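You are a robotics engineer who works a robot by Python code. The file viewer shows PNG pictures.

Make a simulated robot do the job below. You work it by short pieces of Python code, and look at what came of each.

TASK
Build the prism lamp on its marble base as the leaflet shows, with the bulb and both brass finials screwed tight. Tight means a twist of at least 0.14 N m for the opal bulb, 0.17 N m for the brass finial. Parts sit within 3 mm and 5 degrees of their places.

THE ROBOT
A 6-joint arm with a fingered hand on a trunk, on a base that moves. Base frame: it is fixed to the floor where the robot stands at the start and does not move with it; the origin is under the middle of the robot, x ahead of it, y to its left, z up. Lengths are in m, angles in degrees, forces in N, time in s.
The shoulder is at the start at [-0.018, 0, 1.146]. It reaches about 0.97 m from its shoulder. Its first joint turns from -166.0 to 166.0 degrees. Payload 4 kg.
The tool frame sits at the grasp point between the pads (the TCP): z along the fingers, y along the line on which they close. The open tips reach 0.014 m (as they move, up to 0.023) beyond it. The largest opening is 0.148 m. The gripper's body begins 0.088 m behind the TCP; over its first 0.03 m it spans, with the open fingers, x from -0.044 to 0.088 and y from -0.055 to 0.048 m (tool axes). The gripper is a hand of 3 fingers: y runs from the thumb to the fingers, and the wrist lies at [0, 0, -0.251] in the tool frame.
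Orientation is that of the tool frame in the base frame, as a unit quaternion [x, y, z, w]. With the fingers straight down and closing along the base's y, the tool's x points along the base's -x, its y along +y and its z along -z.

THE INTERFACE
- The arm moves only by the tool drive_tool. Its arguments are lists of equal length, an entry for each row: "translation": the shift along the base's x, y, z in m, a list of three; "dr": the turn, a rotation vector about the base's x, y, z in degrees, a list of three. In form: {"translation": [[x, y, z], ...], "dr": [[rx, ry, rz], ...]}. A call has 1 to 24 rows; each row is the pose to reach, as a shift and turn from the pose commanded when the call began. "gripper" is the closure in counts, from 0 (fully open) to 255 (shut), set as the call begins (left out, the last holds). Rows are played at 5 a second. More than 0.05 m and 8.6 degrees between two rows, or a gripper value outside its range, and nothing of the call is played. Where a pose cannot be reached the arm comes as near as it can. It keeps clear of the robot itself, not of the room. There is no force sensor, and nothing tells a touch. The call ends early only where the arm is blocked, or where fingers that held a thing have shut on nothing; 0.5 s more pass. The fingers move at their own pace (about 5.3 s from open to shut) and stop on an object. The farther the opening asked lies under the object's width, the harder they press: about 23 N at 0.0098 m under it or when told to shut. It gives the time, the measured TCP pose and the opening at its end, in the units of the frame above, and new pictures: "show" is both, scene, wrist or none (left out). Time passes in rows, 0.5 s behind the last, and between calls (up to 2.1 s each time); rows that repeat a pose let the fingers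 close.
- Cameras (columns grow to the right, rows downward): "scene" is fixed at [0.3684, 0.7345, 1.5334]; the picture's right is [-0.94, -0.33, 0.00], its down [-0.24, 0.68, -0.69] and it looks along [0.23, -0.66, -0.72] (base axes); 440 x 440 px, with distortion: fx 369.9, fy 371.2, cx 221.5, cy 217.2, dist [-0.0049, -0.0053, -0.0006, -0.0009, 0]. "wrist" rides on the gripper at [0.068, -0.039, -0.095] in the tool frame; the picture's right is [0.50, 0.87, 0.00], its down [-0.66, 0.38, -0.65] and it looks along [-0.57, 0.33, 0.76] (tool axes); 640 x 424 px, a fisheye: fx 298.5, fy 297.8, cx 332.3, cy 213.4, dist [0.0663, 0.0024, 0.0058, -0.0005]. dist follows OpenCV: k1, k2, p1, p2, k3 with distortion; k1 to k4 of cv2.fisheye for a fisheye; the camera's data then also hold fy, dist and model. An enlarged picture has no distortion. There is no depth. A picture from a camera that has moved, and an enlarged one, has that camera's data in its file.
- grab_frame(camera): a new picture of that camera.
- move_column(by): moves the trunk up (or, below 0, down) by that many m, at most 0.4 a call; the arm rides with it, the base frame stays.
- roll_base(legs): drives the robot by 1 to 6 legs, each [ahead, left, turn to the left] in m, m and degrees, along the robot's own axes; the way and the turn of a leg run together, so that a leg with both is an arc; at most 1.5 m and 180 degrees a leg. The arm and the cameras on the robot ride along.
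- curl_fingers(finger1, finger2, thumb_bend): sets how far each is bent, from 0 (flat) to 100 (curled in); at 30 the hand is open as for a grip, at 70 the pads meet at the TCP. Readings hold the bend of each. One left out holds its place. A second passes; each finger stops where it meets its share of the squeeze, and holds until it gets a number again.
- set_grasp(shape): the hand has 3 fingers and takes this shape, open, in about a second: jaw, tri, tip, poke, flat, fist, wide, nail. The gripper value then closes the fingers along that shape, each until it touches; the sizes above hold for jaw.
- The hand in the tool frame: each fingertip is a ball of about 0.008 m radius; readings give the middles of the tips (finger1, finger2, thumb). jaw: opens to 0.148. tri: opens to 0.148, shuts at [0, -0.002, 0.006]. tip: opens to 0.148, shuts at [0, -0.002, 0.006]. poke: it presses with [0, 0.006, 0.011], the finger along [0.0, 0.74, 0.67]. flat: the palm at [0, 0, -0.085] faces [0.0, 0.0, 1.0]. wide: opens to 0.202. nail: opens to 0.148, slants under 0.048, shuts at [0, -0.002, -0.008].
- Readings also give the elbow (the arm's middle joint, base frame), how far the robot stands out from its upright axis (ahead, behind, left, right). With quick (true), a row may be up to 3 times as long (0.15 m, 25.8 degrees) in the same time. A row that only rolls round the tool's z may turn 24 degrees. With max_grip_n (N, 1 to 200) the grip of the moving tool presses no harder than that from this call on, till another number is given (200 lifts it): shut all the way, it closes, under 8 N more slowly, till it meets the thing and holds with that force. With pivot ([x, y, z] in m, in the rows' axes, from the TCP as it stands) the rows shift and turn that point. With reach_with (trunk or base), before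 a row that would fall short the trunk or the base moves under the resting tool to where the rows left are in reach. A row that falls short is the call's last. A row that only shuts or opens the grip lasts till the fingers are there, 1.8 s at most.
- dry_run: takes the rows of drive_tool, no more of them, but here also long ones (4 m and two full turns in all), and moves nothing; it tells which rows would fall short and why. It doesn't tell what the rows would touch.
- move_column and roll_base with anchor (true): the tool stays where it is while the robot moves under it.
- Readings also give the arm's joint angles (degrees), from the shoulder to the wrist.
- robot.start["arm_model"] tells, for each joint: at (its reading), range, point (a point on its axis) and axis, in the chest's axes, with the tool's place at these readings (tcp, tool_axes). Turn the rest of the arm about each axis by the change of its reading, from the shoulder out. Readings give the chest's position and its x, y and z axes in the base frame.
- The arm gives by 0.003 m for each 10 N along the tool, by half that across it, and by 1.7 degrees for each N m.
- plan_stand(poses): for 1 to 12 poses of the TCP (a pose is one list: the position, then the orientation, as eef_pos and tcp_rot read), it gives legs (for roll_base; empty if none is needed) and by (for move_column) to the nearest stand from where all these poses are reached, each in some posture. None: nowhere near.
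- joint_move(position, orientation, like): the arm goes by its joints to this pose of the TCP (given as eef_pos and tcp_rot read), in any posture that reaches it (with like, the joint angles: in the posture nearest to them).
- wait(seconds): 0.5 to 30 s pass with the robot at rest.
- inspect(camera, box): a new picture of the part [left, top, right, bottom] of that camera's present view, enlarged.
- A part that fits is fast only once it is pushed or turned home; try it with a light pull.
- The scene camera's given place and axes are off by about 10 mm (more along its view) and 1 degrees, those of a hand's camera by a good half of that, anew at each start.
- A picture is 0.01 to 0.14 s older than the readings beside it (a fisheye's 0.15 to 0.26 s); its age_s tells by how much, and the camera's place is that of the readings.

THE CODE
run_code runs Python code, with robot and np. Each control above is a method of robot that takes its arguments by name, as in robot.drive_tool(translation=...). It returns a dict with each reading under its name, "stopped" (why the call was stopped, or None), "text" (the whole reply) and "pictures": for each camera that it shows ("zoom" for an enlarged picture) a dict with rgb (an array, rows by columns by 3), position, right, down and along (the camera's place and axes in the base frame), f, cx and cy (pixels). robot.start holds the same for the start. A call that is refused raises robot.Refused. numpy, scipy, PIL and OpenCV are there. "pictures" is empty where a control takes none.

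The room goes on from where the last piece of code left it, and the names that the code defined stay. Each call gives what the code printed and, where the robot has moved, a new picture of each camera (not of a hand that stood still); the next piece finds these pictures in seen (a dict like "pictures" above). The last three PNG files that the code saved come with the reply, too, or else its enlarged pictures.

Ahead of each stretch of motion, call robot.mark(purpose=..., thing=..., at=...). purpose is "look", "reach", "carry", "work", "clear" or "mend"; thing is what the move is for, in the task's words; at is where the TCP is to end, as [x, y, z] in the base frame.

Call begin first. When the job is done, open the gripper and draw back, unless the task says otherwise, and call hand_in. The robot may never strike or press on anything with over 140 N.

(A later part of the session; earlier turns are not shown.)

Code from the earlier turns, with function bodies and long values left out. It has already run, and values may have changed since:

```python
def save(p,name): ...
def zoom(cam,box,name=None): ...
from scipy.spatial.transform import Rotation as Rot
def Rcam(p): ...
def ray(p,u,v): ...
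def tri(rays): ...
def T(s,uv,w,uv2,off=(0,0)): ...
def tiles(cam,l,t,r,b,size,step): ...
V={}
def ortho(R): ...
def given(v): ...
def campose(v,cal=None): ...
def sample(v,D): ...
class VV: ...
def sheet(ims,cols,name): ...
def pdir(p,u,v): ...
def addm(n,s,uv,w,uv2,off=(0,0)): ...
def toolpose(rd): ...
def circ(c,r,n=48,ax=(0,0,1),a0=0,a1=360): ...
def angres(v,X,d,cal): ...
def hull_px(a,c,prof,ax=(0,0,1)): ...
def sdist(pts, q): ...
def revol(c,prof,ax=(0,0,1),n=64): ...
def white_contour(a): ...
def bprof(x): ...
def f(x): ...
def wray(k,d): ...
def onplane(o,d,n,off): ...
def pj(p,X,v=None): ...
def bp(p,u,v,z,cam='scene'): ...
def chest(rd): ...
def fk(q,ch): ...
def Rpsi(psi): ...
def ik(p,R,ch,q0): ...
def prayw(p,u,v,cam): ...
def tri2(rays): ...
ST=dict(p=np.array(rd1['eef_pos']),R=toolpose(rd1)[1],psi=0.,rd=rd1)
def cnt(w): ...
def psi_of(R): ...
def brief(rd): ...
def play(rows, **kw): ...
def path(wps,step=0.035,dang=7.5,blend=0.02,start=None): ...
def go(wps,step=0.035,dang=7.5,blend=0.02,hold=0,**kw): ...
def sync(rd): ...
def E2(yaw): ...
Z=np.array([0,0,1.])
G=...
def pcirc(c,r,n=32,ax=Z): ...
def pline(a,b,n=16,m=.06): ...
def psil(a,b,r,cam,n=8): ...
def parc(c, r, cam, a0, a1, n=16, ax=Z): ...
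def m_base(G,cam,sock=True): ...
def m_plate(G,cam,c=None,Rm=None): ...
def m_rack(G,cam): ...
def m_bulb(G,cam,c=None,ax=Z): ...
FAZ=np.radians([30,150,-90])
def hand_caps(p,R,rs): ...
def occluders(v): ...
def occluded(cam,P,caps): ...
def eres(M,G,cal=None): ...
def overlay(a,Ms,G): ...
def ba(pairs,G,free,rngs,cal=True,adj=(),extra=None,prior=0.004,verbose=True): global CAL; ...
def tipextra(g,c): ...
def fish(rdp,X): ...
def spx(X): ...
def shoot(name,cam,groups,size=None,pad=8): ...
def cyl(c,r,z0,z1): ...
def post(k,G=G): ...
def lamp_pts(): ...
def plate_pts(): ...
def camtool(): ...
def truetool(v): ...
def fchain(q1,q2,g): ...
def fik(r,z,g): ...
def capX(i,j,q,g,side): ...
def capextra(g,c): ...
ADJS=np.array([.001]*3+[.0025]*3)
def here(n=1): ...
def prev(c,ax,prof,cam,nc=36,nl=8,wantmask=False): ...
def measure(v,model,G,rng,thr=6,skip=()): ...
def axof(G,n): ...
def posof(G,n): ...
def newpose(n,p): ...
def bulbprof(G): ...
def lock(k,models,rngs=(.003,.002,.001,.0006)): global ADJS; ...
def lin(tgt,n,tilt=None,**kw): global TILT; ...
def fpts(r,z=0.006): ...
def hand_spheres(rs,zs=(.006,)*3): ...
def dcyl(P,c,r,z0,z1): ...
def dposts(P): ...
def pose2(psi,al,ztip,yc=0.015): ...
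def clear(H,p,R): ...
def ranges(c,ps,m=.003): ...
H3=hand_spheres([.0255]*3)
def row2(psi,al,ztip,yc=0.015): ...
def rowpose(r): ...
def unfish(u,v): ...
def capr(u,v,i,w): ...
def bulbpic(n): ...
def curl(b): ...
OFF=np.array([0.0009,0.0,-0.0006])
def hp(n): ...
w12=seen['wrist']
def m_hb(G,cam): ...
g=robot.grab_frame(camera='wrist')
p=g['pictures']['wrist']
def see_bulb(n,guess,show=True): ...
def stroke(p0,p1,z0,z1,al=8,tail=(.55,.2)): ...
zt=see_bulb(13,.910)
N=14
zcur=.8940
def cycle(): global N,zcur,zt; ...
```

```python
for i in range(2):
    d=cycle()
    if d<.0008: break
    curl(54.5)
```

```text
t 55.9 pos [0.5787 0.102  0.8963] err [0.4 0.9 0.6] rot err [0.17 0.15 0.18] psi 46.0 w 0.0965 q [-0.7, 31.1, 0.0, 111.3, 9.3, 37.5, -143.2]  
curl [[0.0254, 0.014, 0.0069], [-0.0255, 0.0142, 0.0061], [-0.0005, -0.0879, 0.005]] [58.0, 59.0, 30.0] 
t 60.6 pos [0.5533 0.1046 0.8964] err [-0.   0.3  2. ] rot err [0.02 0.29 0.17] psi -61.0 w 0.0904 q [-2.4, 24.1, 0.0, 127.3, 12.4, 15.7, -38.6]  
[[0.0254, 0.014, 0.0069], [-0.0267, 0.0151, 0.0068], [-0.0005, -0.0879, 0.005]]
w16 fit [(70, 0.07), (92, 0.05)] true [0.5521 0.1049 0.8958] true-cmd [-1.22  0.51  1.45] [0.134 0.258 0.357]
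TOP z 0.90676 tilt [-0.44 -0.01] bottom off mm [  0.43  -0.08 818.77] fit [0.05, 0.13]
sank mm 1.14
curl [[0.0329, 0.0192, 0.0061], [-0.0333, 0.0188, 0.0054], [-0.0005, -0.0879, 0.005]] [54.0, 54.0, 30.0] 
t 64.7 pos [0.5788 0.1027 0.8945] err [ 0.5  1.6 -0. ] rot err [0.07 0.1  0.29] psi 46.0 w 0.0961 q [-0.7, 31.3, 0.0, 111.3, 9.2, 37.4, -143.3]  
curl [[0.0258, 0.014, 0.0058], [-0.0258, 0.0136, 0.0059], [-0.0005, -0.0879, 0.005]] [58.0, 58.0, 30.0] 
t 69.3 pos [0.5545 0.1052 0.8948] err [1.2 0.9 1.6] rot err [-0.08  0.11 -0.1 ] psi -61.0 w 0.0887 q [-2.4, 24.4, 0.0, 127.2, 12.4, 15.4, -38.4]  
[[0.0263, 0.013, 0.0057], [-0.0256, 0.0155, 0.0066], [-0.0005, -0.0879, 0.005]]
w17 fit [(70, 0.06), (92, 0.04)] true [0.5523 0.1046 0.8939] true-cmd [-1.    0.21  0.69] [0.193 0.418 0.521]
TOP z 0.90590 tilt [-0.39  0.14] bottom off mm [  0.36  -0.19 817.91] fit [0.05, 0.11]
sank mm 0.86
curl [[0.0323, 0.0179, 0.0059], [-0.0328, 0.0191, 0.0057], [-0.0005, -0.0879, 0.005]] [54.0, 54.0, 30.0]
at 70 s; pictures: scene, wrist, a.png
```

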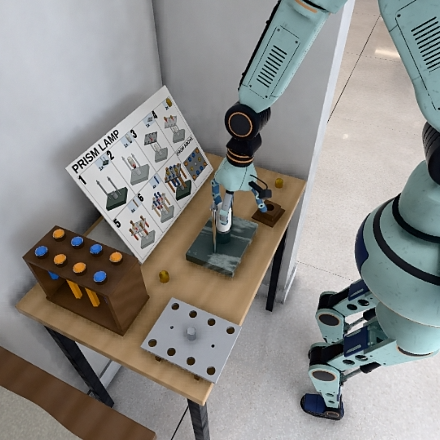

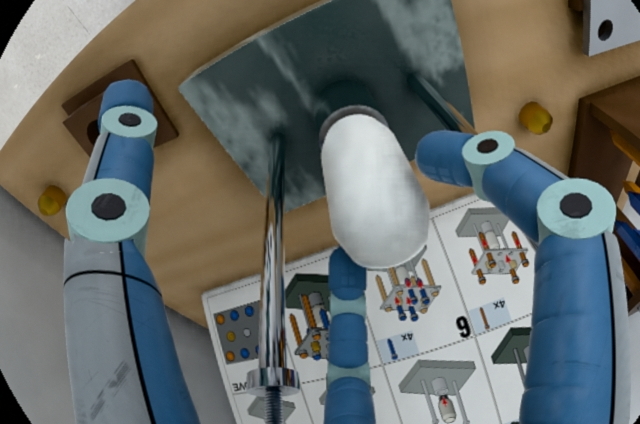

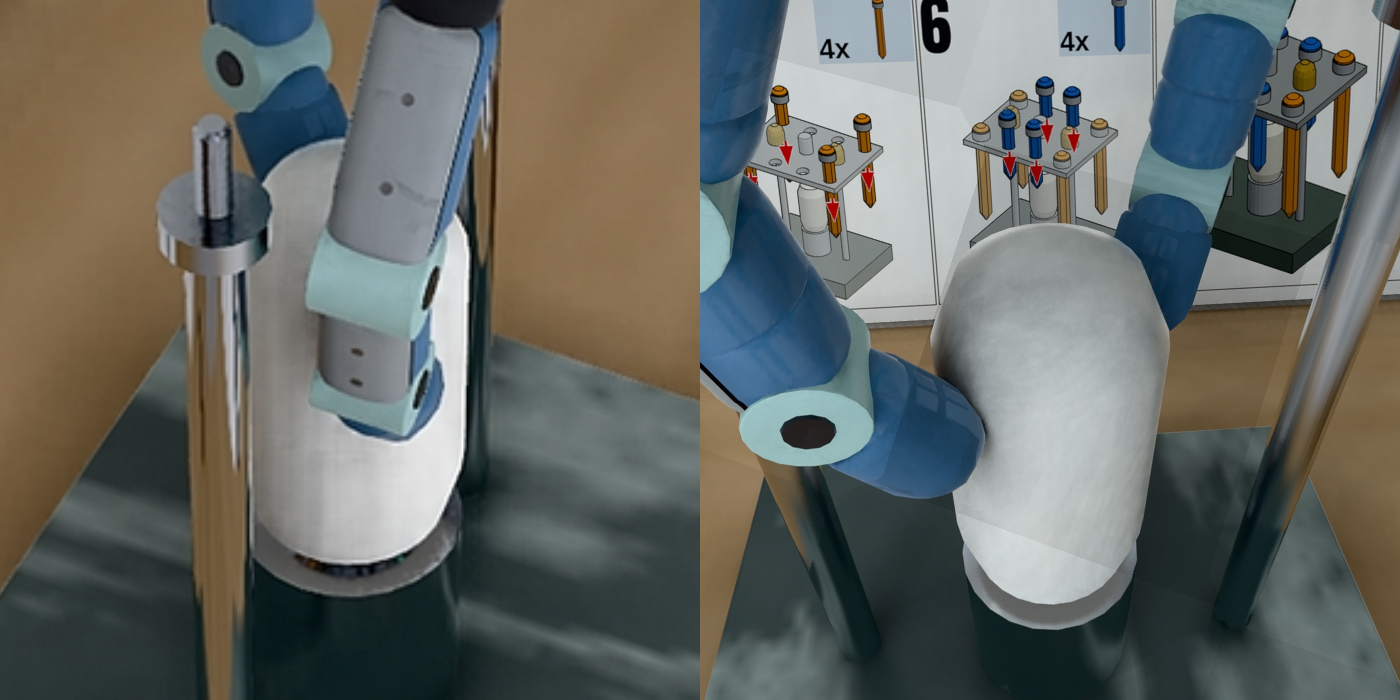

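```python
def cycle(b=59.5,p1=-61):
    global N,zt,zcur
    z0=max(zt-.015,.8880)
    rd=stroke(ST['psi'],46,zcur,z0,tail=(.6,)); assert not rd['stopped']
    curl(b); zcur=z0-.0012
    rd=stroke(46,p1,z0-.0001,zcur,tail=(.55,.12)); assert not rd['stopped']; print(rd['fingertips'])
    z=see_bulb(N,zt-.0008); N+=1; d=zt-z; zt=z; print('sank mm',round(d*1000,2)); return d
for i in range(2):
    d=cycle()
    if d<.00075: break
    curl(54.5)
```

```text
t 73.5 pos [0.5784 0.1019 0.8949] err [0.1 0.8 0.7] rot err [0.1  0.01 0.03] psi 46.0 w 0.0956 q [-0.7, 31.2, 0.0, 111.4, 9.2, 37.2, -143.0]  
curl [[0.0269, 0.0157, 0.007], [-0.0246, 0.0131, 0.0062], [-0.0005, -0.0879, 0.005]] [58.0, 59.0, 30.0] 
t 78.3 pos [0.5543 0.1047 0.8953] err [1.  0.4 2.3] rot err [-0.09  0.1   0.06] psi -61.0 w 0.0916 q [-2.5, 24.5, 0.0, 127.1, 12.1, 15.5, -38.2]  
[[0.0262, 0.0159, 0.0066], [-0.0246, 0.0131, 0.0062], [-0.0005, -0.0879, 0.005]]
w18 fit [(69, 0.06), (89, 0.04)] true [0.5526 0.1048 0.8937] true-cmd [-0.75  0.49  0.76] [0.074 0.264 0.306]
TOP z 0.90486 tilt [-0.37  0.13] bottom off mm [  0.34  -0.15 816.86] fit [0.06, 0.08]
sank mm 1.04
curl [[0.032, 0.0188, 0.0061], [-0.0316, 0.0195, 0.006], [-0.0005, -0.0879, 0.005]] [54.0, 54.0, 30.0] 
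t 82.5 pos [0.5783 0.1016 0.8945] err [-0.   0.5  1.4] rot err [0.23 0.03 0.54] psi 46.0 w 0.0964 q [-0.7, 31.3, 0.0, 111.4, 9.2, 37.2, -143.4]  
curl [[0.0261, 0.0141, 0.0059], [-0.0249, 0.0136, 0.0058], [-0.0005, -0.0879, 0.005]] [58.0, 59.0, 30.0] 
t 87.3 pos [0.5534 0.1049 0.8921] err [0.1 0.6 0.2] rot err [-0.04  0.2   0.22] psi -61.0 w 0.0853 q [-2.4, 24.6, 0.0, 127.2, 12.7, 15.2, -38.9]  
[[0.0255, 0.0104, 0.0054], [-0.0272, 0.017, 0.0065], [-0.0005, -0.0879, 0.005]]
w19 fit [(70, 0.05), (87, 0.04)] true [0.5521 0.1049 0.8924] true-cmd [-1.21  0.51  0.47] [-0.001  0.347  0.295]
TOP z 0.90372 tilt [-0.38  0.08] bottom off mm [  0.4   -0.09 815.72] fit [0.03, 0.1]
sank mm 1.14
curl [[0.0324, 0.0183, 0.0064], [-0.0327, 0.0186, 0.0057], [-0.0005, -0.0879, 0.005]] [54.0, 54.0, 30.0]
at 88 s; pictures: scene, wrist, a.png
```

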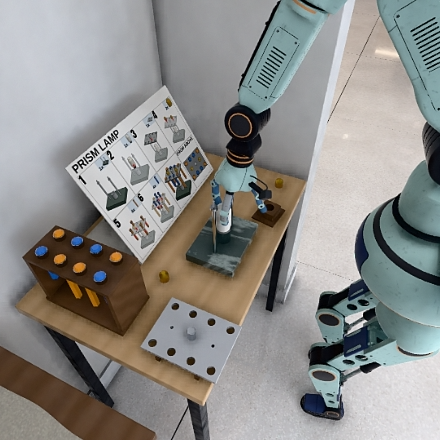

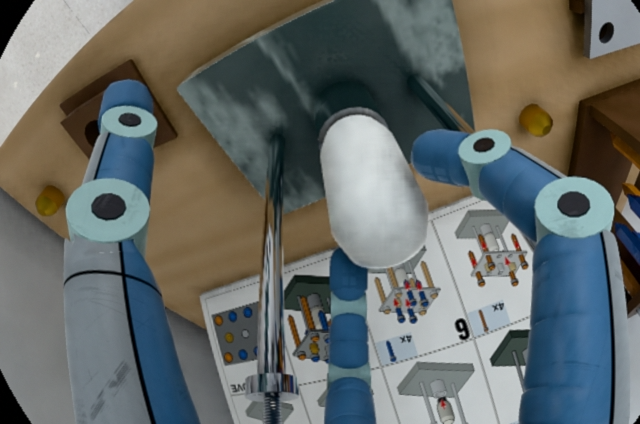

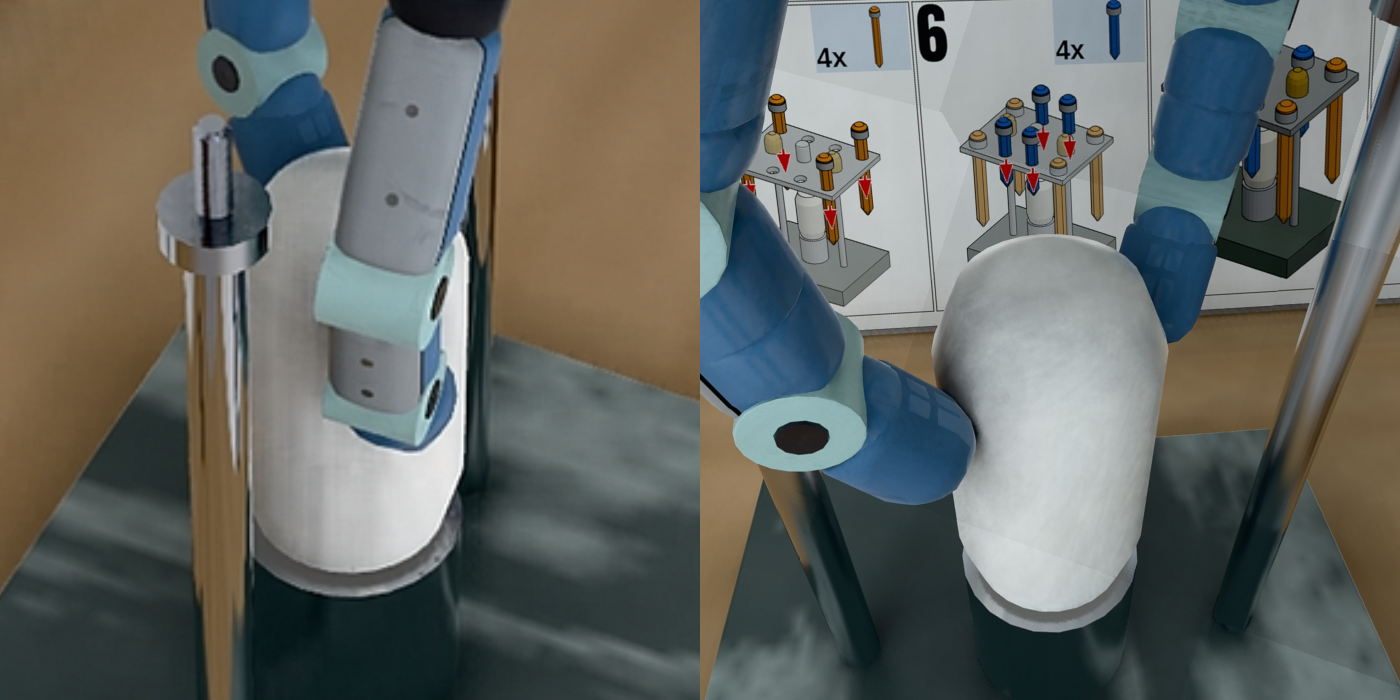

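```python
d=cycle()
```

```text
t 91.4 pos [0.5779 0.1009 0.8924] err [-0.4 -0.2  0.4] rot err [0.07 0.09 0.4 ] psi 46.0 w 0.096 q [-0.7, 31.6, 0.0, 111.4, 9.3, 37.0, -143.5]  
curl [[0.0262, 0.0137, 0.0058], [-0.0254, 0.0149, 0.0063], [-0.0005, -0.0879, 0.005]] [58.0, 58.0, 30.0] 
t 95.9 pos [0.5544 0.1053 0.8918] err [1.1 1.  1. ] rot err [-0.26  0.05  0.3 ] psi -61.0 w 0.0887 q [-2.6, 24.8, 0.0, 127.2, 12.0, 15.0, -38.2]  
[[0.0263, 0.0134, 0.0072], [-0.0259, 0.0142, 0.007], [-0.0005, -0.0879, 0.005]]
w20 fit [(68, 0.07), (89, 0.05)] true [0.5528 0.1049 0.8919] true-cmd [-0.5   0.55  1.11] [-0.186  0.199  0.866]
TOP z 0.90275 tilt [-0.52  0.11] bottom off mm [  0.44  -0.1  814.76] fit [0.03, 0.11]
sank mm 0.97
at 96 s; pictures: scene, wrist, a.png
```

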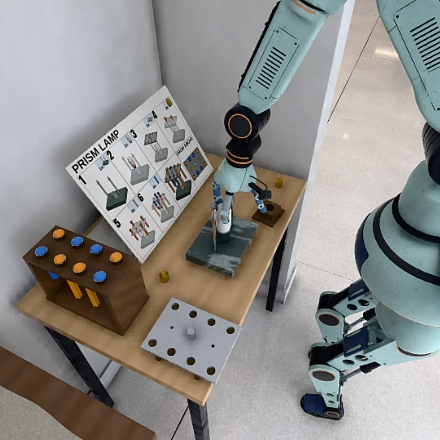

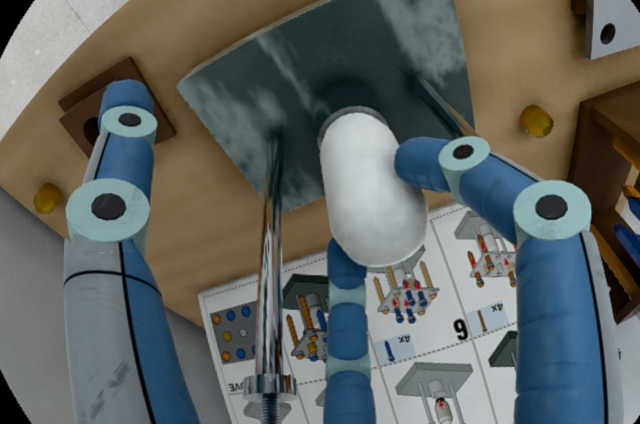

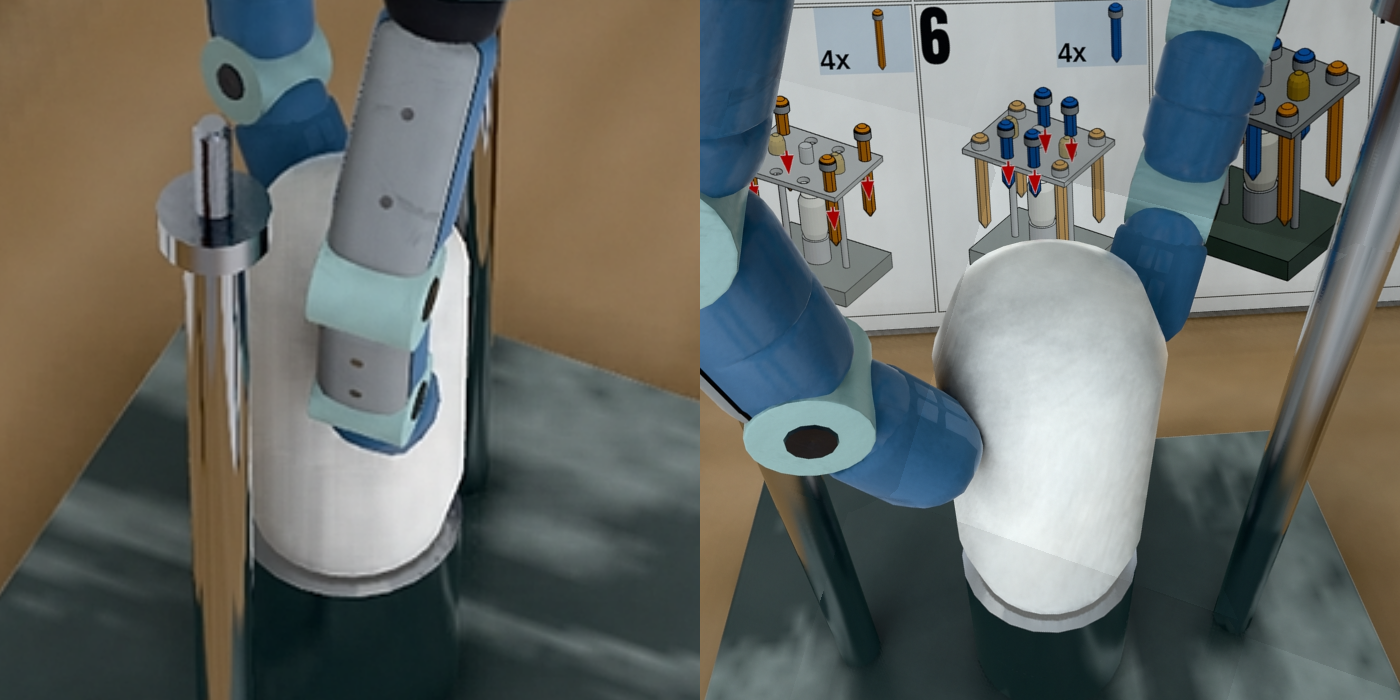

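```python
curl(54.5); d=cycle()
```

```text
curl [[0.0327, 0.0183, 0.0061], [-0.0319, 0.0183, 0.0057], [-0.0005, -0.0879, 0.005]] [54.0, 54.0, 30.0] 
t 100.1 pos [0.5776 0.1017 0.8926] err [-0.7  0.6  1.3] rot err [-0.1 -0.1  0.4] psi 46.0 w 0.096 q [-0.9, 31.5, 0.0, 111.5, 9.0, 36.8, -143.0]  
curl [[0.0261, 0.0138, 0.0066], [-0.0262, 0.0139, 0.0053], [-0.0005, -0.0879, 0.005]] [58.0, 58.0, 30.0] 
t 104.7 pos [0.5538 0.1055 0.8905] err [0.5 1.2 0.4] rot err [-0.1   0.09  0.31] psi -61.0 w 0.0913 q [-2.4, 24.9, 0.0, 127.3, 12.9, 14.9, -39.2]  
[[0.0256, 0.0163, 0.0052], [-0.0264, 0.0171, 0.0068], [-0.0005, -0.0879, 0.005]]
w21 fit [(68, 0.09), (89, 0.04)] true [0.5521 0.1049 0.891 ] true-cmd [-1.25  0.55  0.95] [-0.006  0.261  0.928]
TOP z 0.90198 tilt [-0.58  0.24] bottom off mm [  0.45  -0.2  813.99] fit [0.05, 0.12]
sank mm 0.77
at 105 s; pictures: scene, wrist, a.png
```

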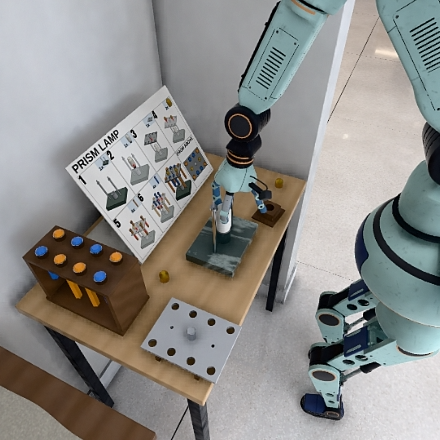

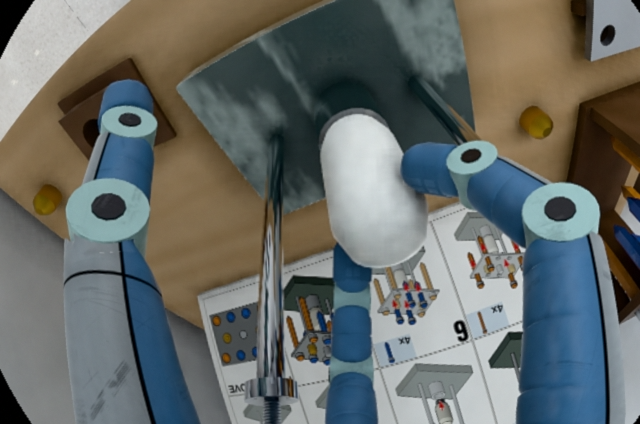

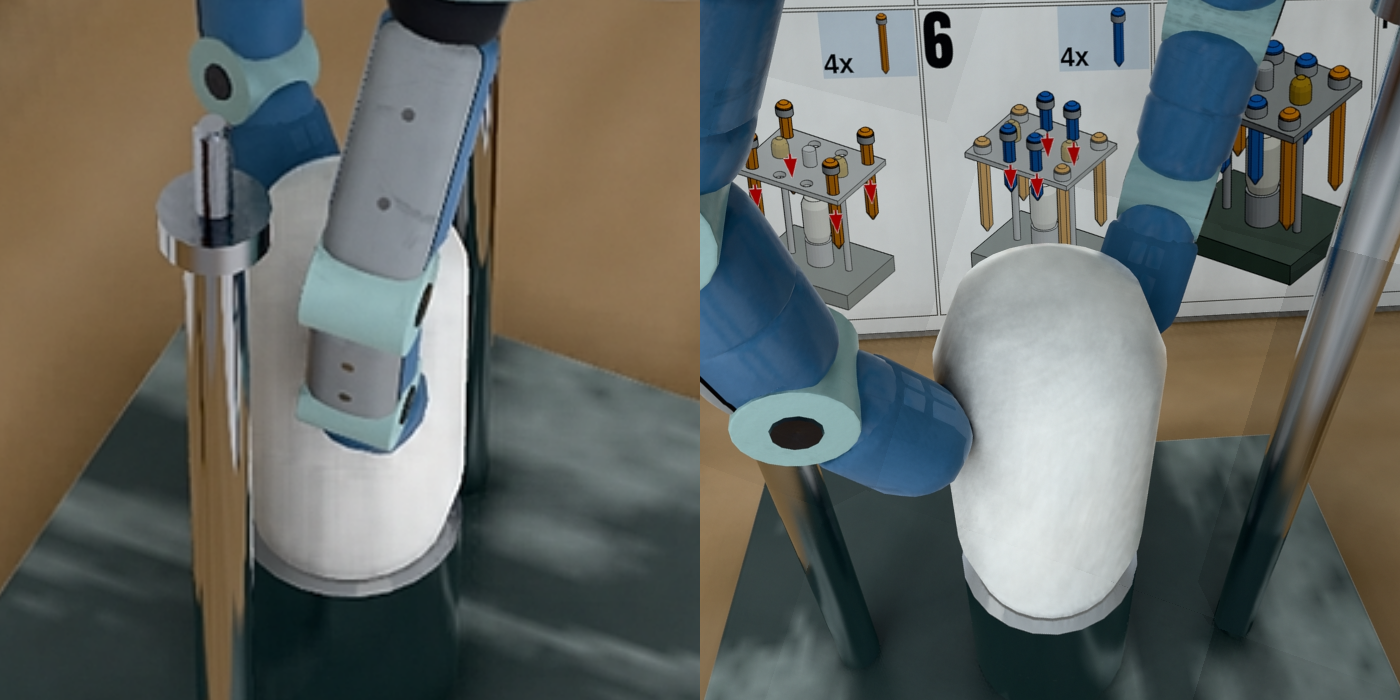

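```python
rd=robot.wait(seconds=0.5); ST['rd']=rd; brief(rd); print(rd['fingertips'])
see_bulb(N,.902,False); N+=1
rd=curl(54.5); brief(rd)
zt=see_bulb(N,.902); N+=1
```

```text
t 105.2 pos [0.5538 0.1054 0.8905] err [0.5 1.1 0.4] rot err [-0.1   0.09  0.31] psi -61.0 w 0.0914 q [-2.3, 24.9, 0.0, 127.3, 13.0, 14.9, -39.4]  
[[0.0256, 0.0163, 0.0052], [-0.0264, 0.0171, 0.0068], [-0.0005, -0.0879, 0.005]]
w22 fit [(69, 0.06), (85, 0.04)] true [0.5521 0.1047 0.891 ] true-cmd [-1.26  0.37  0.9 ] [0.    0.256 0.437]
TOP z 0.90199 tilt [-0.54  0.2 ] bottom off mm [  0.43  -0.18 813.99] fit [0.05, 0.12]
curl [[0.032, 0.0197, 0.0065], [-0.0324, 0.0197, 0.007], [-0.0005, -0.0879, 0.005]] [54.0, 54.0, 30.0] 
t 106.2 pos [0.5539 0.1053 0.8905] err [0.6 1.  0.4] rot err [-0.05  0.19  0.32] psi -61.0 w 0.0969 q [-2.3, 24.9, 0.0, 127.3, 13.0, 14.9, -39.4]  
w23 fit [(65, 0.07), (86, 0.04)] true [0.5521 0.1046 0.891 ] true-cmd [-1.22  0.3   0.95] [0.007 0.247 0.414]
TOP z 0.90200 tilt [-0.58  0.2 ] bottom off mm [  0.45  -0.18 814.  ] fit [0.05, 0.13]
at 106 s; pictures: scene, wrist, a.png
```

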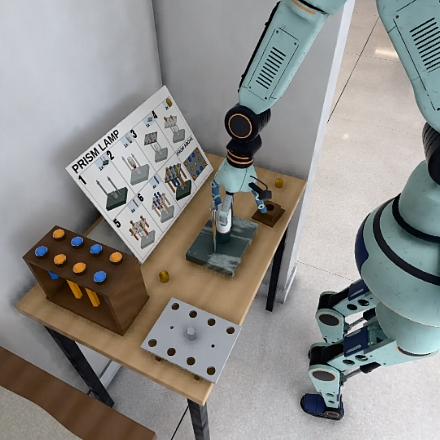

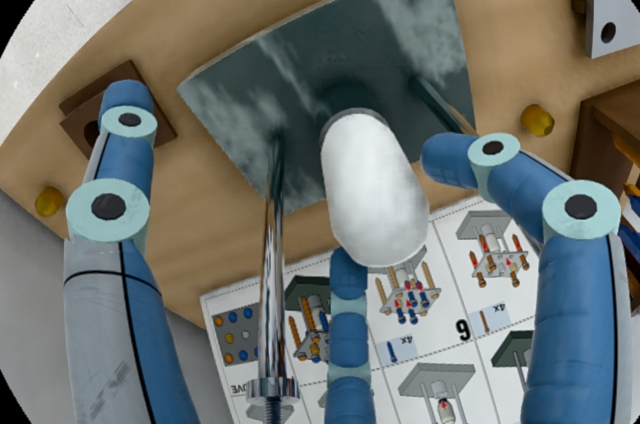

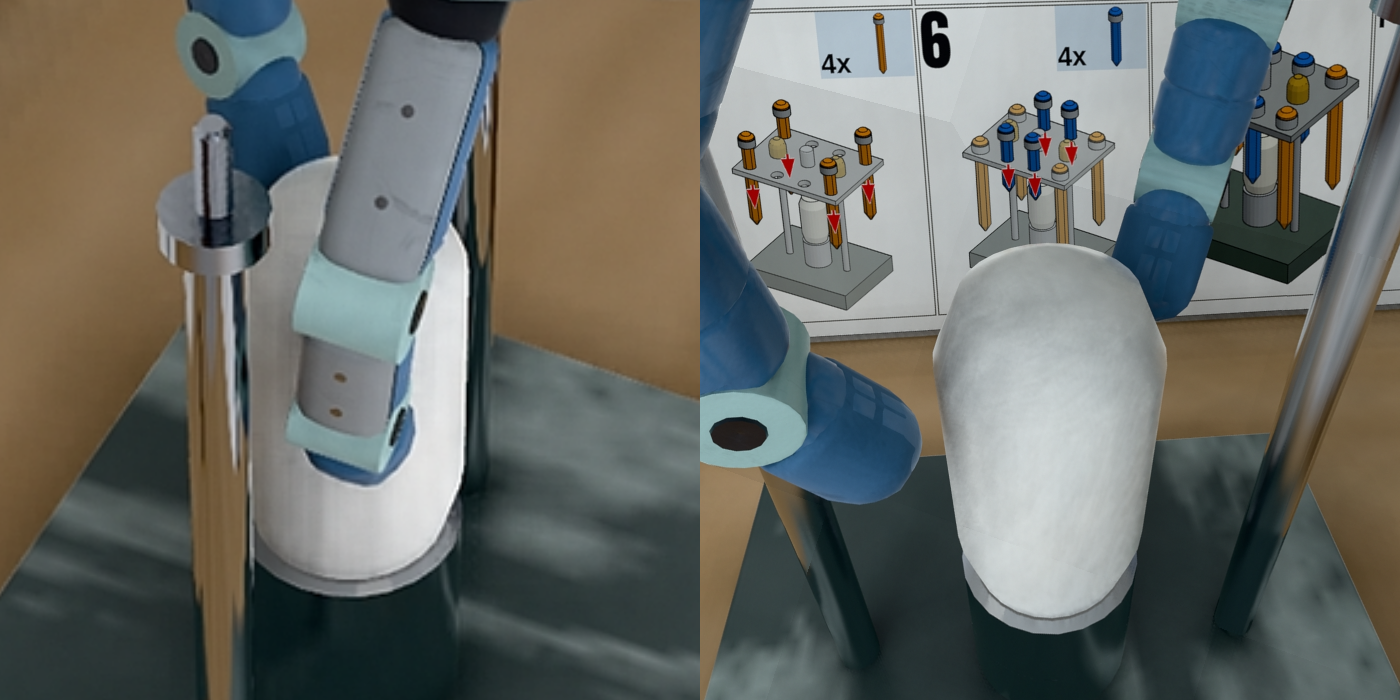

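```python
def m_low(G,cam): return dict(a=parc(post(0)+Z*(G['Bz']-G['uh3']),G['ur3'],cam,-40,40,30))
def zs(k):
    g=dict(G); ba([(k,m_low)],g,['Bz'],[.0015,.0008],cal=False,verbose=False); return round(g['Bz']*1000,2)
print([zs('s%d'%n) for n in range(19,24)])
def stroke(p0,p1,z0,z1,al=8,tail=(.55,.2),**kw):
    k=max(0,int(np.ceil(abs(p1-p0)/8.45-.6-sum(tail)))); w=np.r_[.6,np.ones(k),tail]; t=np.cumsum(w)/w.sum()
    return play([row2(p0+(p1-p0)*s,al,z0+(z1-z0)*s,YC) for s in t],**kw)
YC=0.0155
rd=stroke(-61,30,zcur,.8872,tail=(.6,),max_grip_n=20)
curl(61); zcur=.8866
rd=stroke(30,-30,.8871,zcur,tail=(.55,.12,.02)); print(rd['fingertips'])
zt=see_bulb(N,.9018); print(zs('s%d'%N)); N+=1
```

```text
[np.float64(903.92), np.float64(902.91), np.float64(902.27), np.float64(902.27), np.float64(902.27)]
t 109.0 pos [0.5751 0.0991 0.8912] err [-0.   1.2  0.8] rot err [0.19 0.04 0.1 ] psi 30.0 w 0.0956 q [0.5, 30.7, 0.0, 113.7, 12.7, 34.0, -131.4]  
curl [[0.0263, 0.0121, 0.0069], [-0.0246, 0.0136, 0.0062], [-0.0009, -0.0874, 0.0053]] [58.0, 59.0, 30.0] 
t 112.4 pos [0.558  0.0989 0.8909] err [-1.   1.   1.1] rot err [-0.25  0.17  0.4 ] psi -30.0 w 0.0824 q [0.4, 26.3, 0.0, 123.8, 19.6, 20.9, -78.9]  
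[[0.0243, 0.0075, 0.0058], [-0.0252, 0.0195, 0.0081], [-0.0009, -0.0874, 0.0053]]
w24 fit [(60, 0.07), (191, 0.07)] true [0.5579 0.0989 0.8907] true-cmd [-1.05  0.95  0.96] [-0.202  0.301  0.452]
TOP z 0.90154 tilt [-0.49 -0.24] bottom off mm [  0.43   0.2  813.54] fit [0.03, 0.14]
901.83
at 112 s; pictures: scene, wrist, a.png
```

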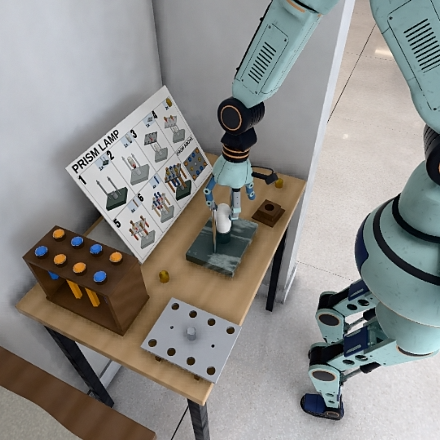

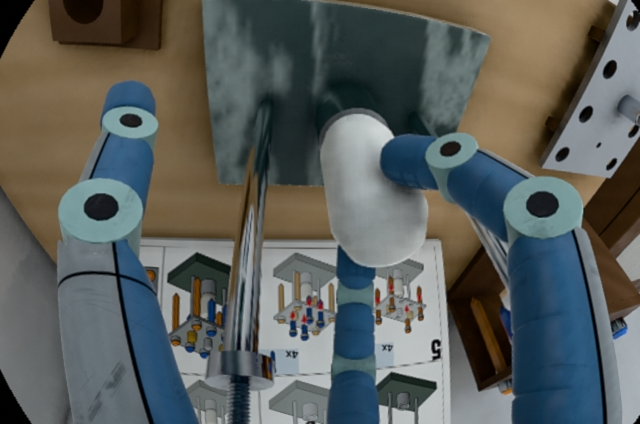

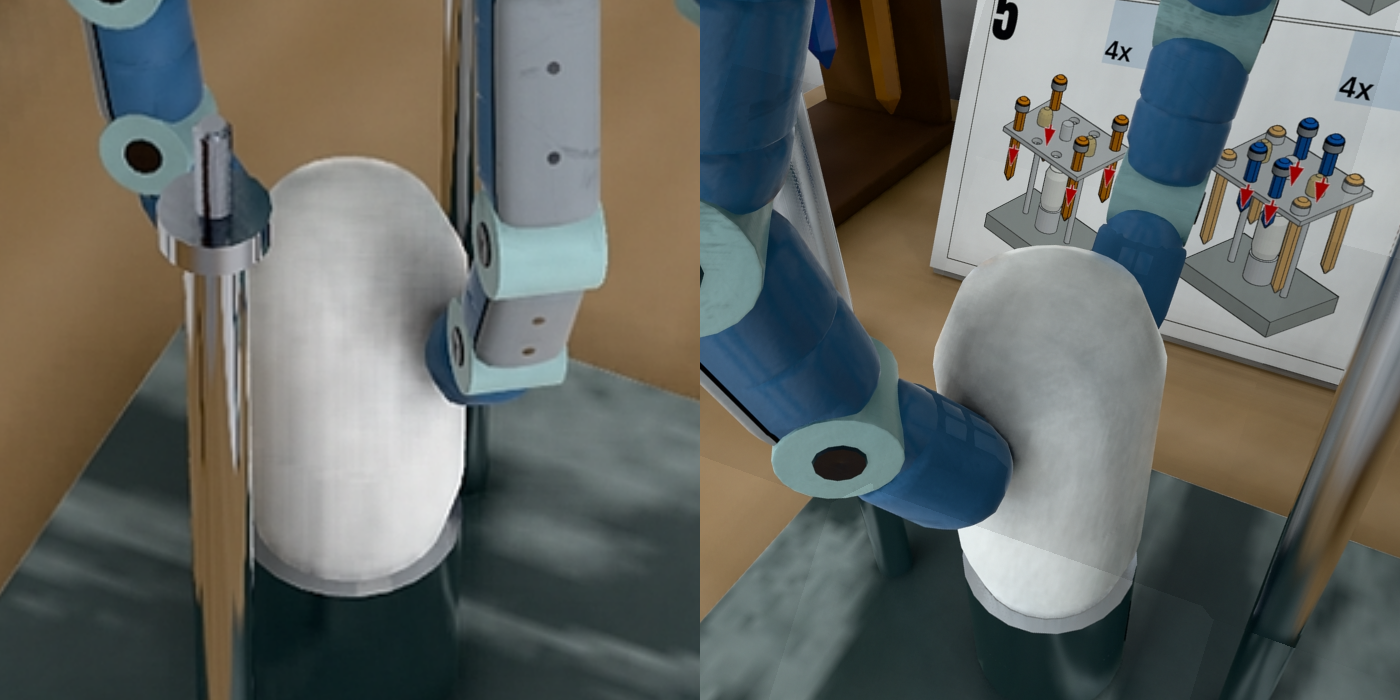

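```python
rd=stroke(-30,-62,zcur,zcur-.0003,tail=(.55,.12,.02)); zcur-=.0003; print(rd['fingertips'])
zt=see_bulb(N,.9014); print(zs('s%d'%N)); N+=1
```

```text
t 114.2 pos [0.5544 0.1059 0.8912] err [1.6 1.5 1.7] rot err [-0.07 -0.13  0.38] psi -62.0 w 0.0941 q [-2.6, 24.8, 0.0, 127.4, 12.4, 14.5, -37.7]  
[[0.0242, 0.0201, 0.008], [-0.0259, 0.0193, 0.0085], [-0.0009, -0.0874, 0.0053]]
w25 fit [(57, 0.15), (78, 0.05)] true [0.5524 0.1066 0.8923] true-cmd [-0.34  2.2   2.82] [-0.362 -0.003  0.395]
TOP z 0.90262 tilt [-0.29  0.22] bottom off mm [  0.08   0.04 814.62] fit [0.02, 0.15]
901.81
at 114 s; pictures: scene, wrist, a.png
```

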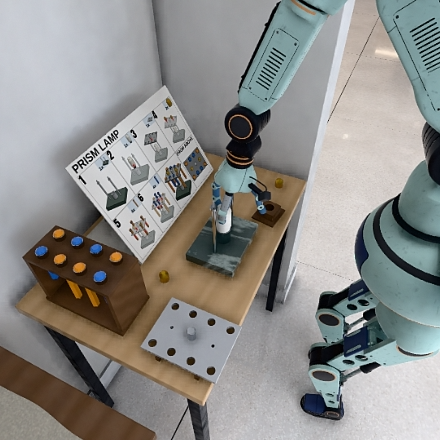

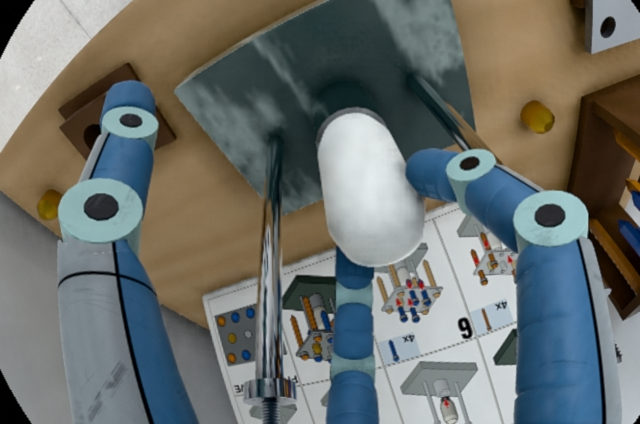

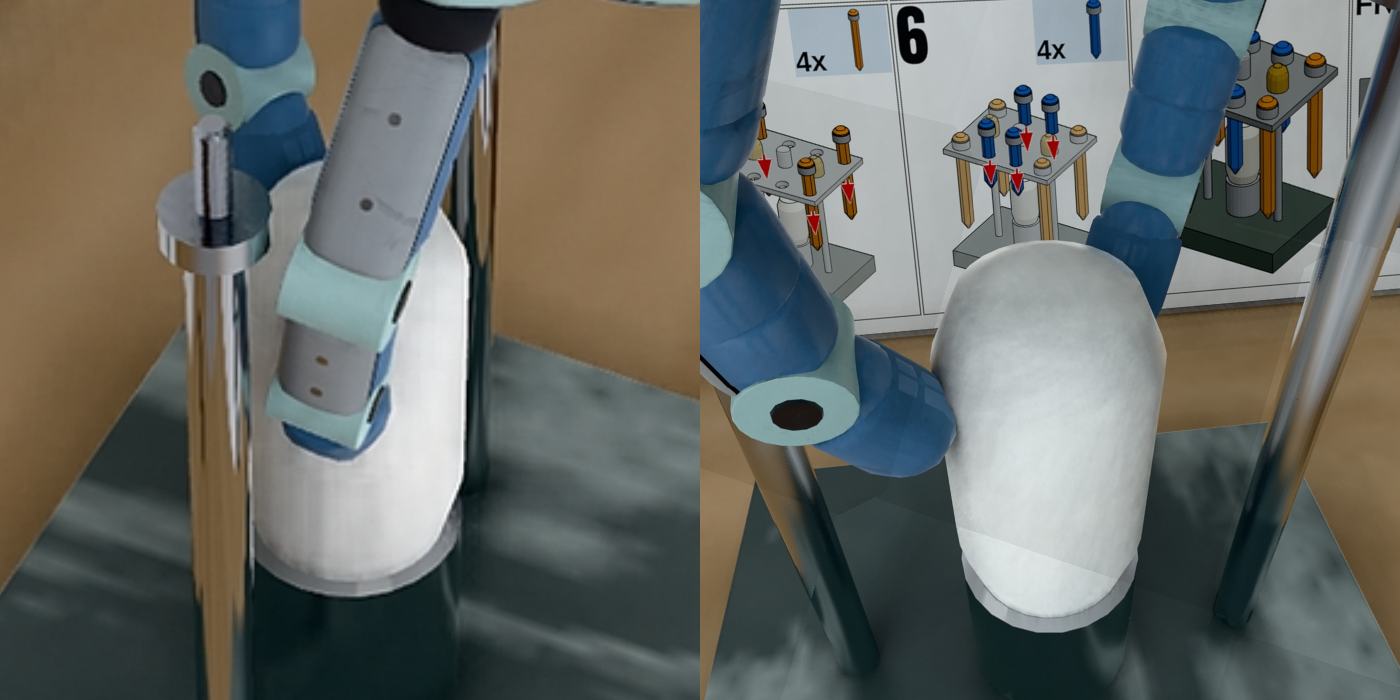

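```python
def setadj(v,p,R):
    pc,Rc=camtool(); v.pop('adj',None); p0,R0=campose(v); v['adj']=np.r_[p+R@pc-p0,Rot.from_matrix(R@Rc@R0.T).as_rotvec()]
LASTERR=[np.array([-.001,.0004,.001]),np.radians([0,.2,.35])]
def lock(k,models,rngs=(.003,.002,.001,.0006),quiet=False):
    global ADJS
    v=V[k]; cp,cR=v['cmd']; best=None
    for st in range(3):
        if st==0: setadj(v,cp+LASTERR[0],Rot.from_rotvec(LASTERR[1]).as_matrix()@cR)
        elif st==1: v['adj']=np.zeros(6)
        else: setadj(v,*toolpose(v['rd']))
        ADJS=np.array([.005]*3+[.02]*3); M=ba([(k,m) for m in models],G,[],rngs[1:] if st==0 else rngs,cal=False,adj=[k],verbose=False); ADJS=np.array([.001]*3+[.0025]*3)
        sc=sum((np.abs(eres(m,G)*m['L'])<.00015).sum() for m in M)
        if best is None or sc>best[0]: best=(sc,v['adj'].copy(),M)
    v['adj']=best[1]; M=best[2]; p,R=truetool(v); LASTERR[:]=[p-cp,Rot.from_matrix(R@cR.T).as_rotvec()]
    if not quiet: print(k,'fit',[(int(m['good'].sum()),round(float(np.median(np.abs(eres(m,G)*m['L'])))*1000,2)) for m in M if m['good'].any()],'true',p,'true-cmd',((p-cp)*1000).round(2),np.degrees(LASTERR[1]).round(3))
    return M
for k in ['w22','w23','w24','w25']: lock(k,[m_base,m_plate])
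rd=curl(54.5); brief(rd)
zt=see_bulb(N,.9015); print(zs('s%d'%N)); N+=1
```

```text
w22 fit [(69, 0.06), (85, 0.04)] true [0.5521 0.1047 0.891 ] true-cmd [-1.26  0.37  0.9 ] [0.001 0.257 0.436]
w23 fit [(65, 0.07), (86, 0.04)] true [0.5521 0.1046 0.891 ] true-cmd [-1.22  0.3   0.95] [0.008 0.248 0.414]
w24 fit [(60, 0.07), (191, 0.07)] true [0.5579 0.0989 0.8907] true-cmd [-1.05  0.95  0.96] [-0.201  0.304  0.452]
w25 fit [(66, 0.08), (78, 0.04)] true [0.5529 0.1062 0.891 ] true-cmd [0.11 1.82 1.47] [-0.07   0.065  0.448]
curl [[0.0322, 0.0194, 0.0054], [-0.0319, 0.0188, 0.0055], [-0.0009, -0.0874, 0.0053]] [54.0, 54.0, 30.0] 
t 115.3 pos [0.5528 0.1038 0.8897] err [ 0.  -0.6  0.2] rot err [-0.11  0.03  0.38] psi -62.0 w 0.0952 q [-2.5, 24.8, 0.0, 127.4, 12.3, 14.6, -37.6]  
w26 fit [(65, 0.07), (79, 0.04)] true [0.5518 0.1051 0.8907] true-cmd [-0.98  0.74  1.25] [-0.065  0.183  0.422]
TOP z 0.90156 tilt [-0.63  0.16] bottom off mm [  0.49  -0.11 813.56] fit [0.02, 0.15]
901.81
at 115 s; pictures: scene, wrist, a.png
```

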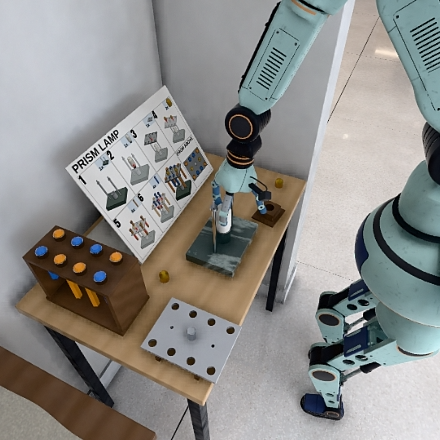

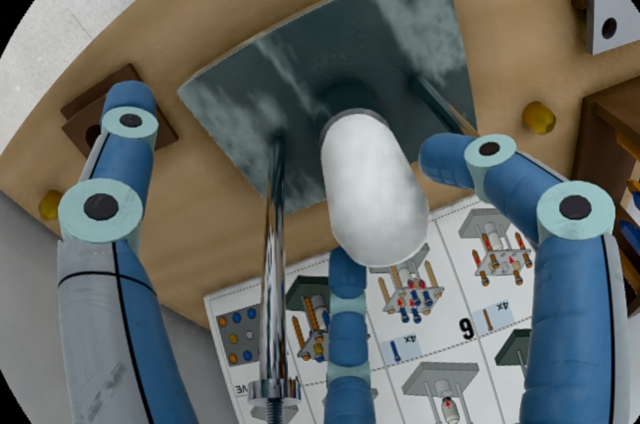

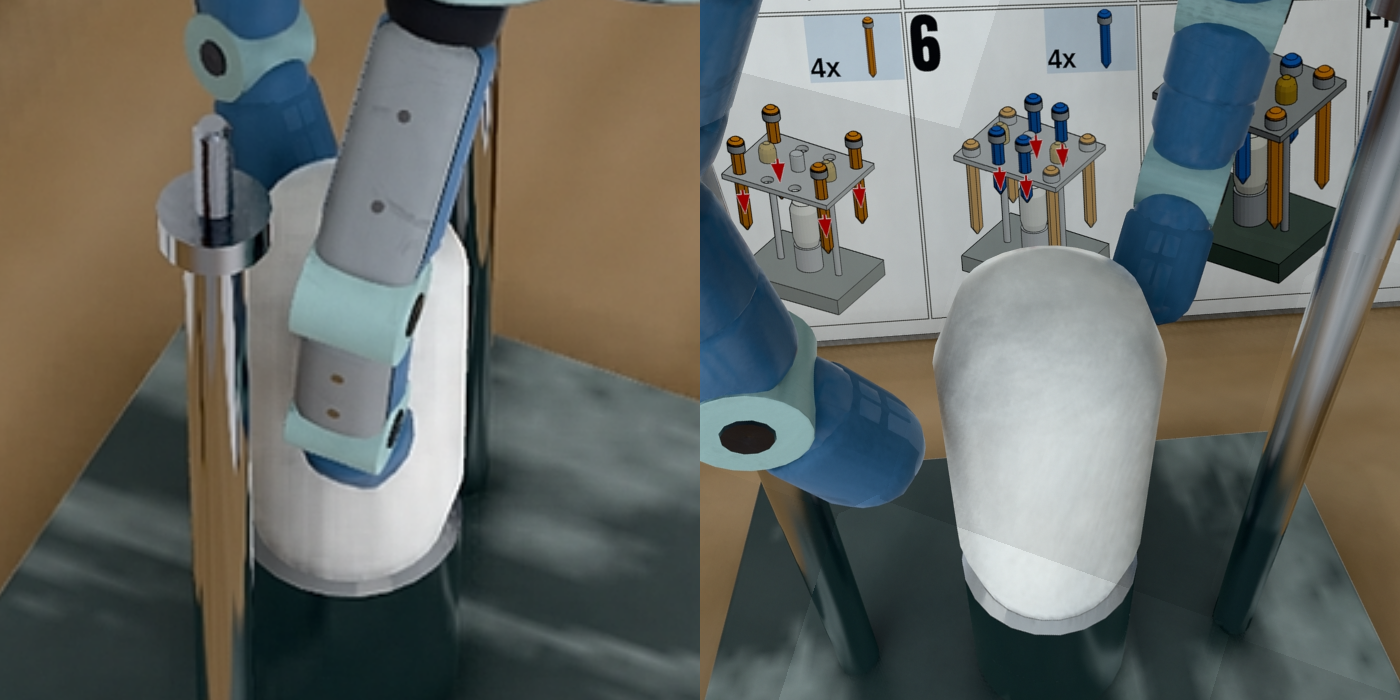

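```python
AX3=np.array([np.sin(np.pi/6),np.cos(np.pi/6),0])
def pose3(psi,al,ztip):
    R=Rpsi(psi)@Rot.from_rotvec(-AX3*np.radians(al)).as_matrix(); return post(0)+Z*ztip-R@np.array([0,0,.006]),R
print(pose3(-37,8,.885)[1]@[0,0,-.1])
H3o=hand_spheres([.035]*3); ps=np.arange(-70,0)
for al in (0,5,8,10,12,15):
    zt3=.8875-.0255*np.sin(np.radians(al))
    c=np.array([min(clear(H,*pose3(p,al,zt3)) for H in (H3,H3o)) for p in ps]); print(al,round(zt3,4),ranges(c,ps,.003),round(c.max()*1000,1))
def torow(p,R,psi):
    ps_=psi_of(R); ps_+=360*round((psi-ps_)/360); t=np.degrees(Rot.from_matrix(R@Rpsi(ps_).T).as_rotvec()); assert abs(t[2])<.01; return list(p)+[ps_,t[0],t[1]]
def row3(psi,al,z): p,R=pose3(psi,al,z); return torow(p+OFF,R,psi)
OFF=np.array([0.001,-0.0005,-0.0009])
a=np.array(torow(ST['p'],ST['R'],ST['psi'])); m=np.array(row3(-38,8,.885)); b=np.array(row3(-24,8,.884))
rows=[list(a+(m-a)*t) for t in (.15,.42,.71,1)]+[list(m+(b-m)*t) for t in (.5,.9,1)]
def dbulb(H,p,R): return (dcyl(H[0]@R.T+p,post(0),.02,.84,.8896)-H[1]).min()
for th in (.0875,.07,.055,.04):
    H=hand_spheres([.037,.037,th]); print(th,[round(float(clear(H,rowpose(r)[0]-OFF,rowpose(r)[1]))*1000,1) for r in rows],[round(float(dbulb(H,rowpose(r)[0]-OFF,rowpose(r)[1]))*1000,1) for r in rows])
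```

```text
[-0.0138  0.0017  0.099 ]
0 0.8875 [(np.int64(-41), np.int64(-34))] 6.0
5 0.8853 [(np.int64(-47), np.int64(-28))] 9.6
8 0.884 [(np.int64(-48), np.int64(-26))] 8.7
10 0.8831 [(np.int64(-49), np.int64(-26))] 8.2
12 0.8822 [(np.int64(-49), np.int64(-26))] 7.8
15 0.8809 [(np.int64(-49), np.int64(-25))] 7.8
0.0875 [7.4, 8.1, 9.0, 9.7, 8.5, 6.0, 4.8] [2.5, 2.8, 4.7, 7.8, 7.8, 7.8, 7.8]
0.07 [7.4, 8.1, 9.0, 9.7, 8.5, 7.4, 7.0] [2.5, 2.8, 4.7, 7.8, 7.8, 7.8, 7.8]
0.055 [7.4, 8.1, 9.0, 9.7, 8.1, 3.2, 2.0] [2.5, 2.8, 4.7, 7.8, 7.8, 7.8, 7.8]
0.04 [7.4, 8.1, 9.0, 9.7, 6.7, 2.4, 1.3] [2.5, 2.8, 4.7, 7.8, 7.8, 7.8, 7.8]
at 115 s; pictures: none, as the robot has not moved
```

```python
b=np.array(row3(-26,8,.884)); m=np.array(row3(-39,8,.885))
rows=[list(a+(m-a)*t) for t in (.18,.45,.73,1)]+[list(m+(b-m)*t) for t in (.45,.8,1)]
rd=play(rows,gripper=cnt(0.056),max_grip_n=20); print(rd['fingertips'],rd['bend'])
```

```text
t 117.2 pos [0.5685 0.1108 0.8906] err [ 2.2 -0.6  1.6] rot err [-0.05  0.09  0.29] psi -26.0 w 0.0547 q [-5.4, 25.9, 0.0, 125.2, -3.3, 14.8, -55.8]  
[[0.0301, 0.0163, 0.0056], [-0.0303, 0.0181, 0.0051], [-0.0005, -0.0361, 0.0059]] [56.0, 56.0, 55.0]
at 117 s; pictures: scene, wrist
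```

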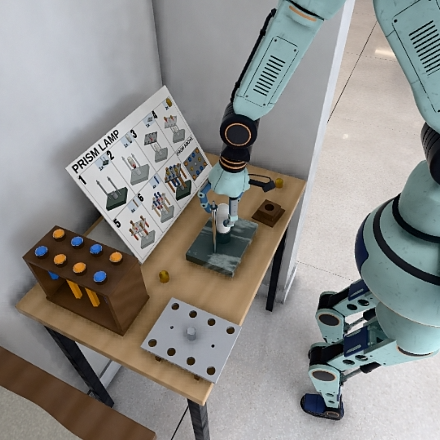

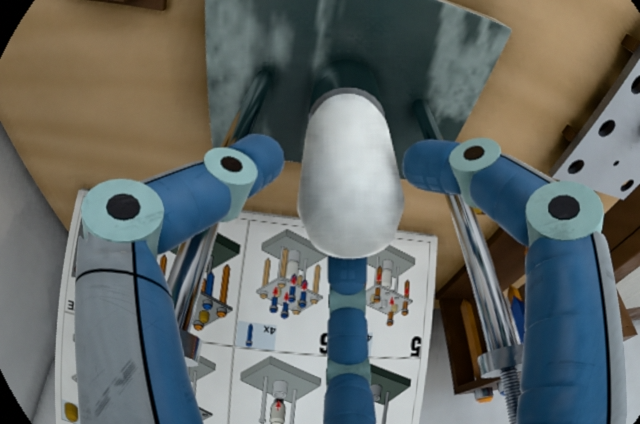

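```python
rd=play([list(b)],gripper=255); print(rd['fingertips'],rd['bend'])
def latr(rd):
    t=np.array(rd['fingertips']); return 'rad',((t[:,0]*np.cos(FAZ)+t[:,1]*np.sin(FAZ))*1000).round(1),'lat',((-t[:,0]*np.sin(FAZ)+t[:,1]*np.cos(FAZ))*1000).round(1),'z',t[:,2]*1000
print(latr(rd)); see_bulb(N,.9015,False); print(zs('s%d'%N)); N+=1
rd=play([row3(p,8,.884) for p in (-29,-33,-37,-41,-45,-48,-49,-49.1)]); print(latr(rd))
see_bulb(N,.9015); print(zs('s%d'%N)); N+=1
```

```text
t 118.7 pos [0.5682 0.1109 0.8901] err [ 1.9 -0.5  1.1] rot err [-0.12  0.23  0.18] psi -26.0 w 0.0353 q [-5.4, 25.9, 0.0, 125.2, -3.4, 14.8, -55.7]  
[[0.0218, 0.0131, 0.006], [-0.0214, 0.0127, 0.0048], [0.0, -0.025, 0.0067]] [60.0, 61.0, 60.0]
('rad', array([25.4, 24.9, 25. ]), 'lat', array([ 0.4, -0.3, -0. ]), 'z', array([6. , 4.8, 6.7]))
w27 fit [(43, 0.1), (165, 0.06)] true [0.5656 0.1114 0.8897] true-cmd [-0.7   0.03  0.67] [-0.222  0.307  0.269]
TOP z 0.90151 tilt [-0.67 -0.05] bottom off mm [  0.45   0.07 813.51] fit [0.05, 0.12]
901.81
t 120.5 pos [0.5666 0.1116 0.8892] err [ 0.2 -0.1  0.2] rot err [0.1  0.25 0.8 ] psi -49.1 w 0.0352 q [-7.3, 26.1, 0.0, 124.7, -14.7, 16.5, -20.7]  
('rad', array([24.5, 23.9, 25. ]), 'lat', array([-2.8, -3.9, -0. ]), 'z', array([5.1, 4.8, 6.7]))
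w28 fit [(31, 0.12), (77, 0.06)] true [0.5653 0.112  0.8897] true-cmd [-1.1   0.3   0.63] [-0.07   0.118  1.33 ]
TOP z 0.90129 tilt [-0.46  0.14] bottom off mm [  0.42  -0.14 813.29] fit [0.04, 0.13]
901.74
at 120 s; pictures: scene, wrist, a.png
```

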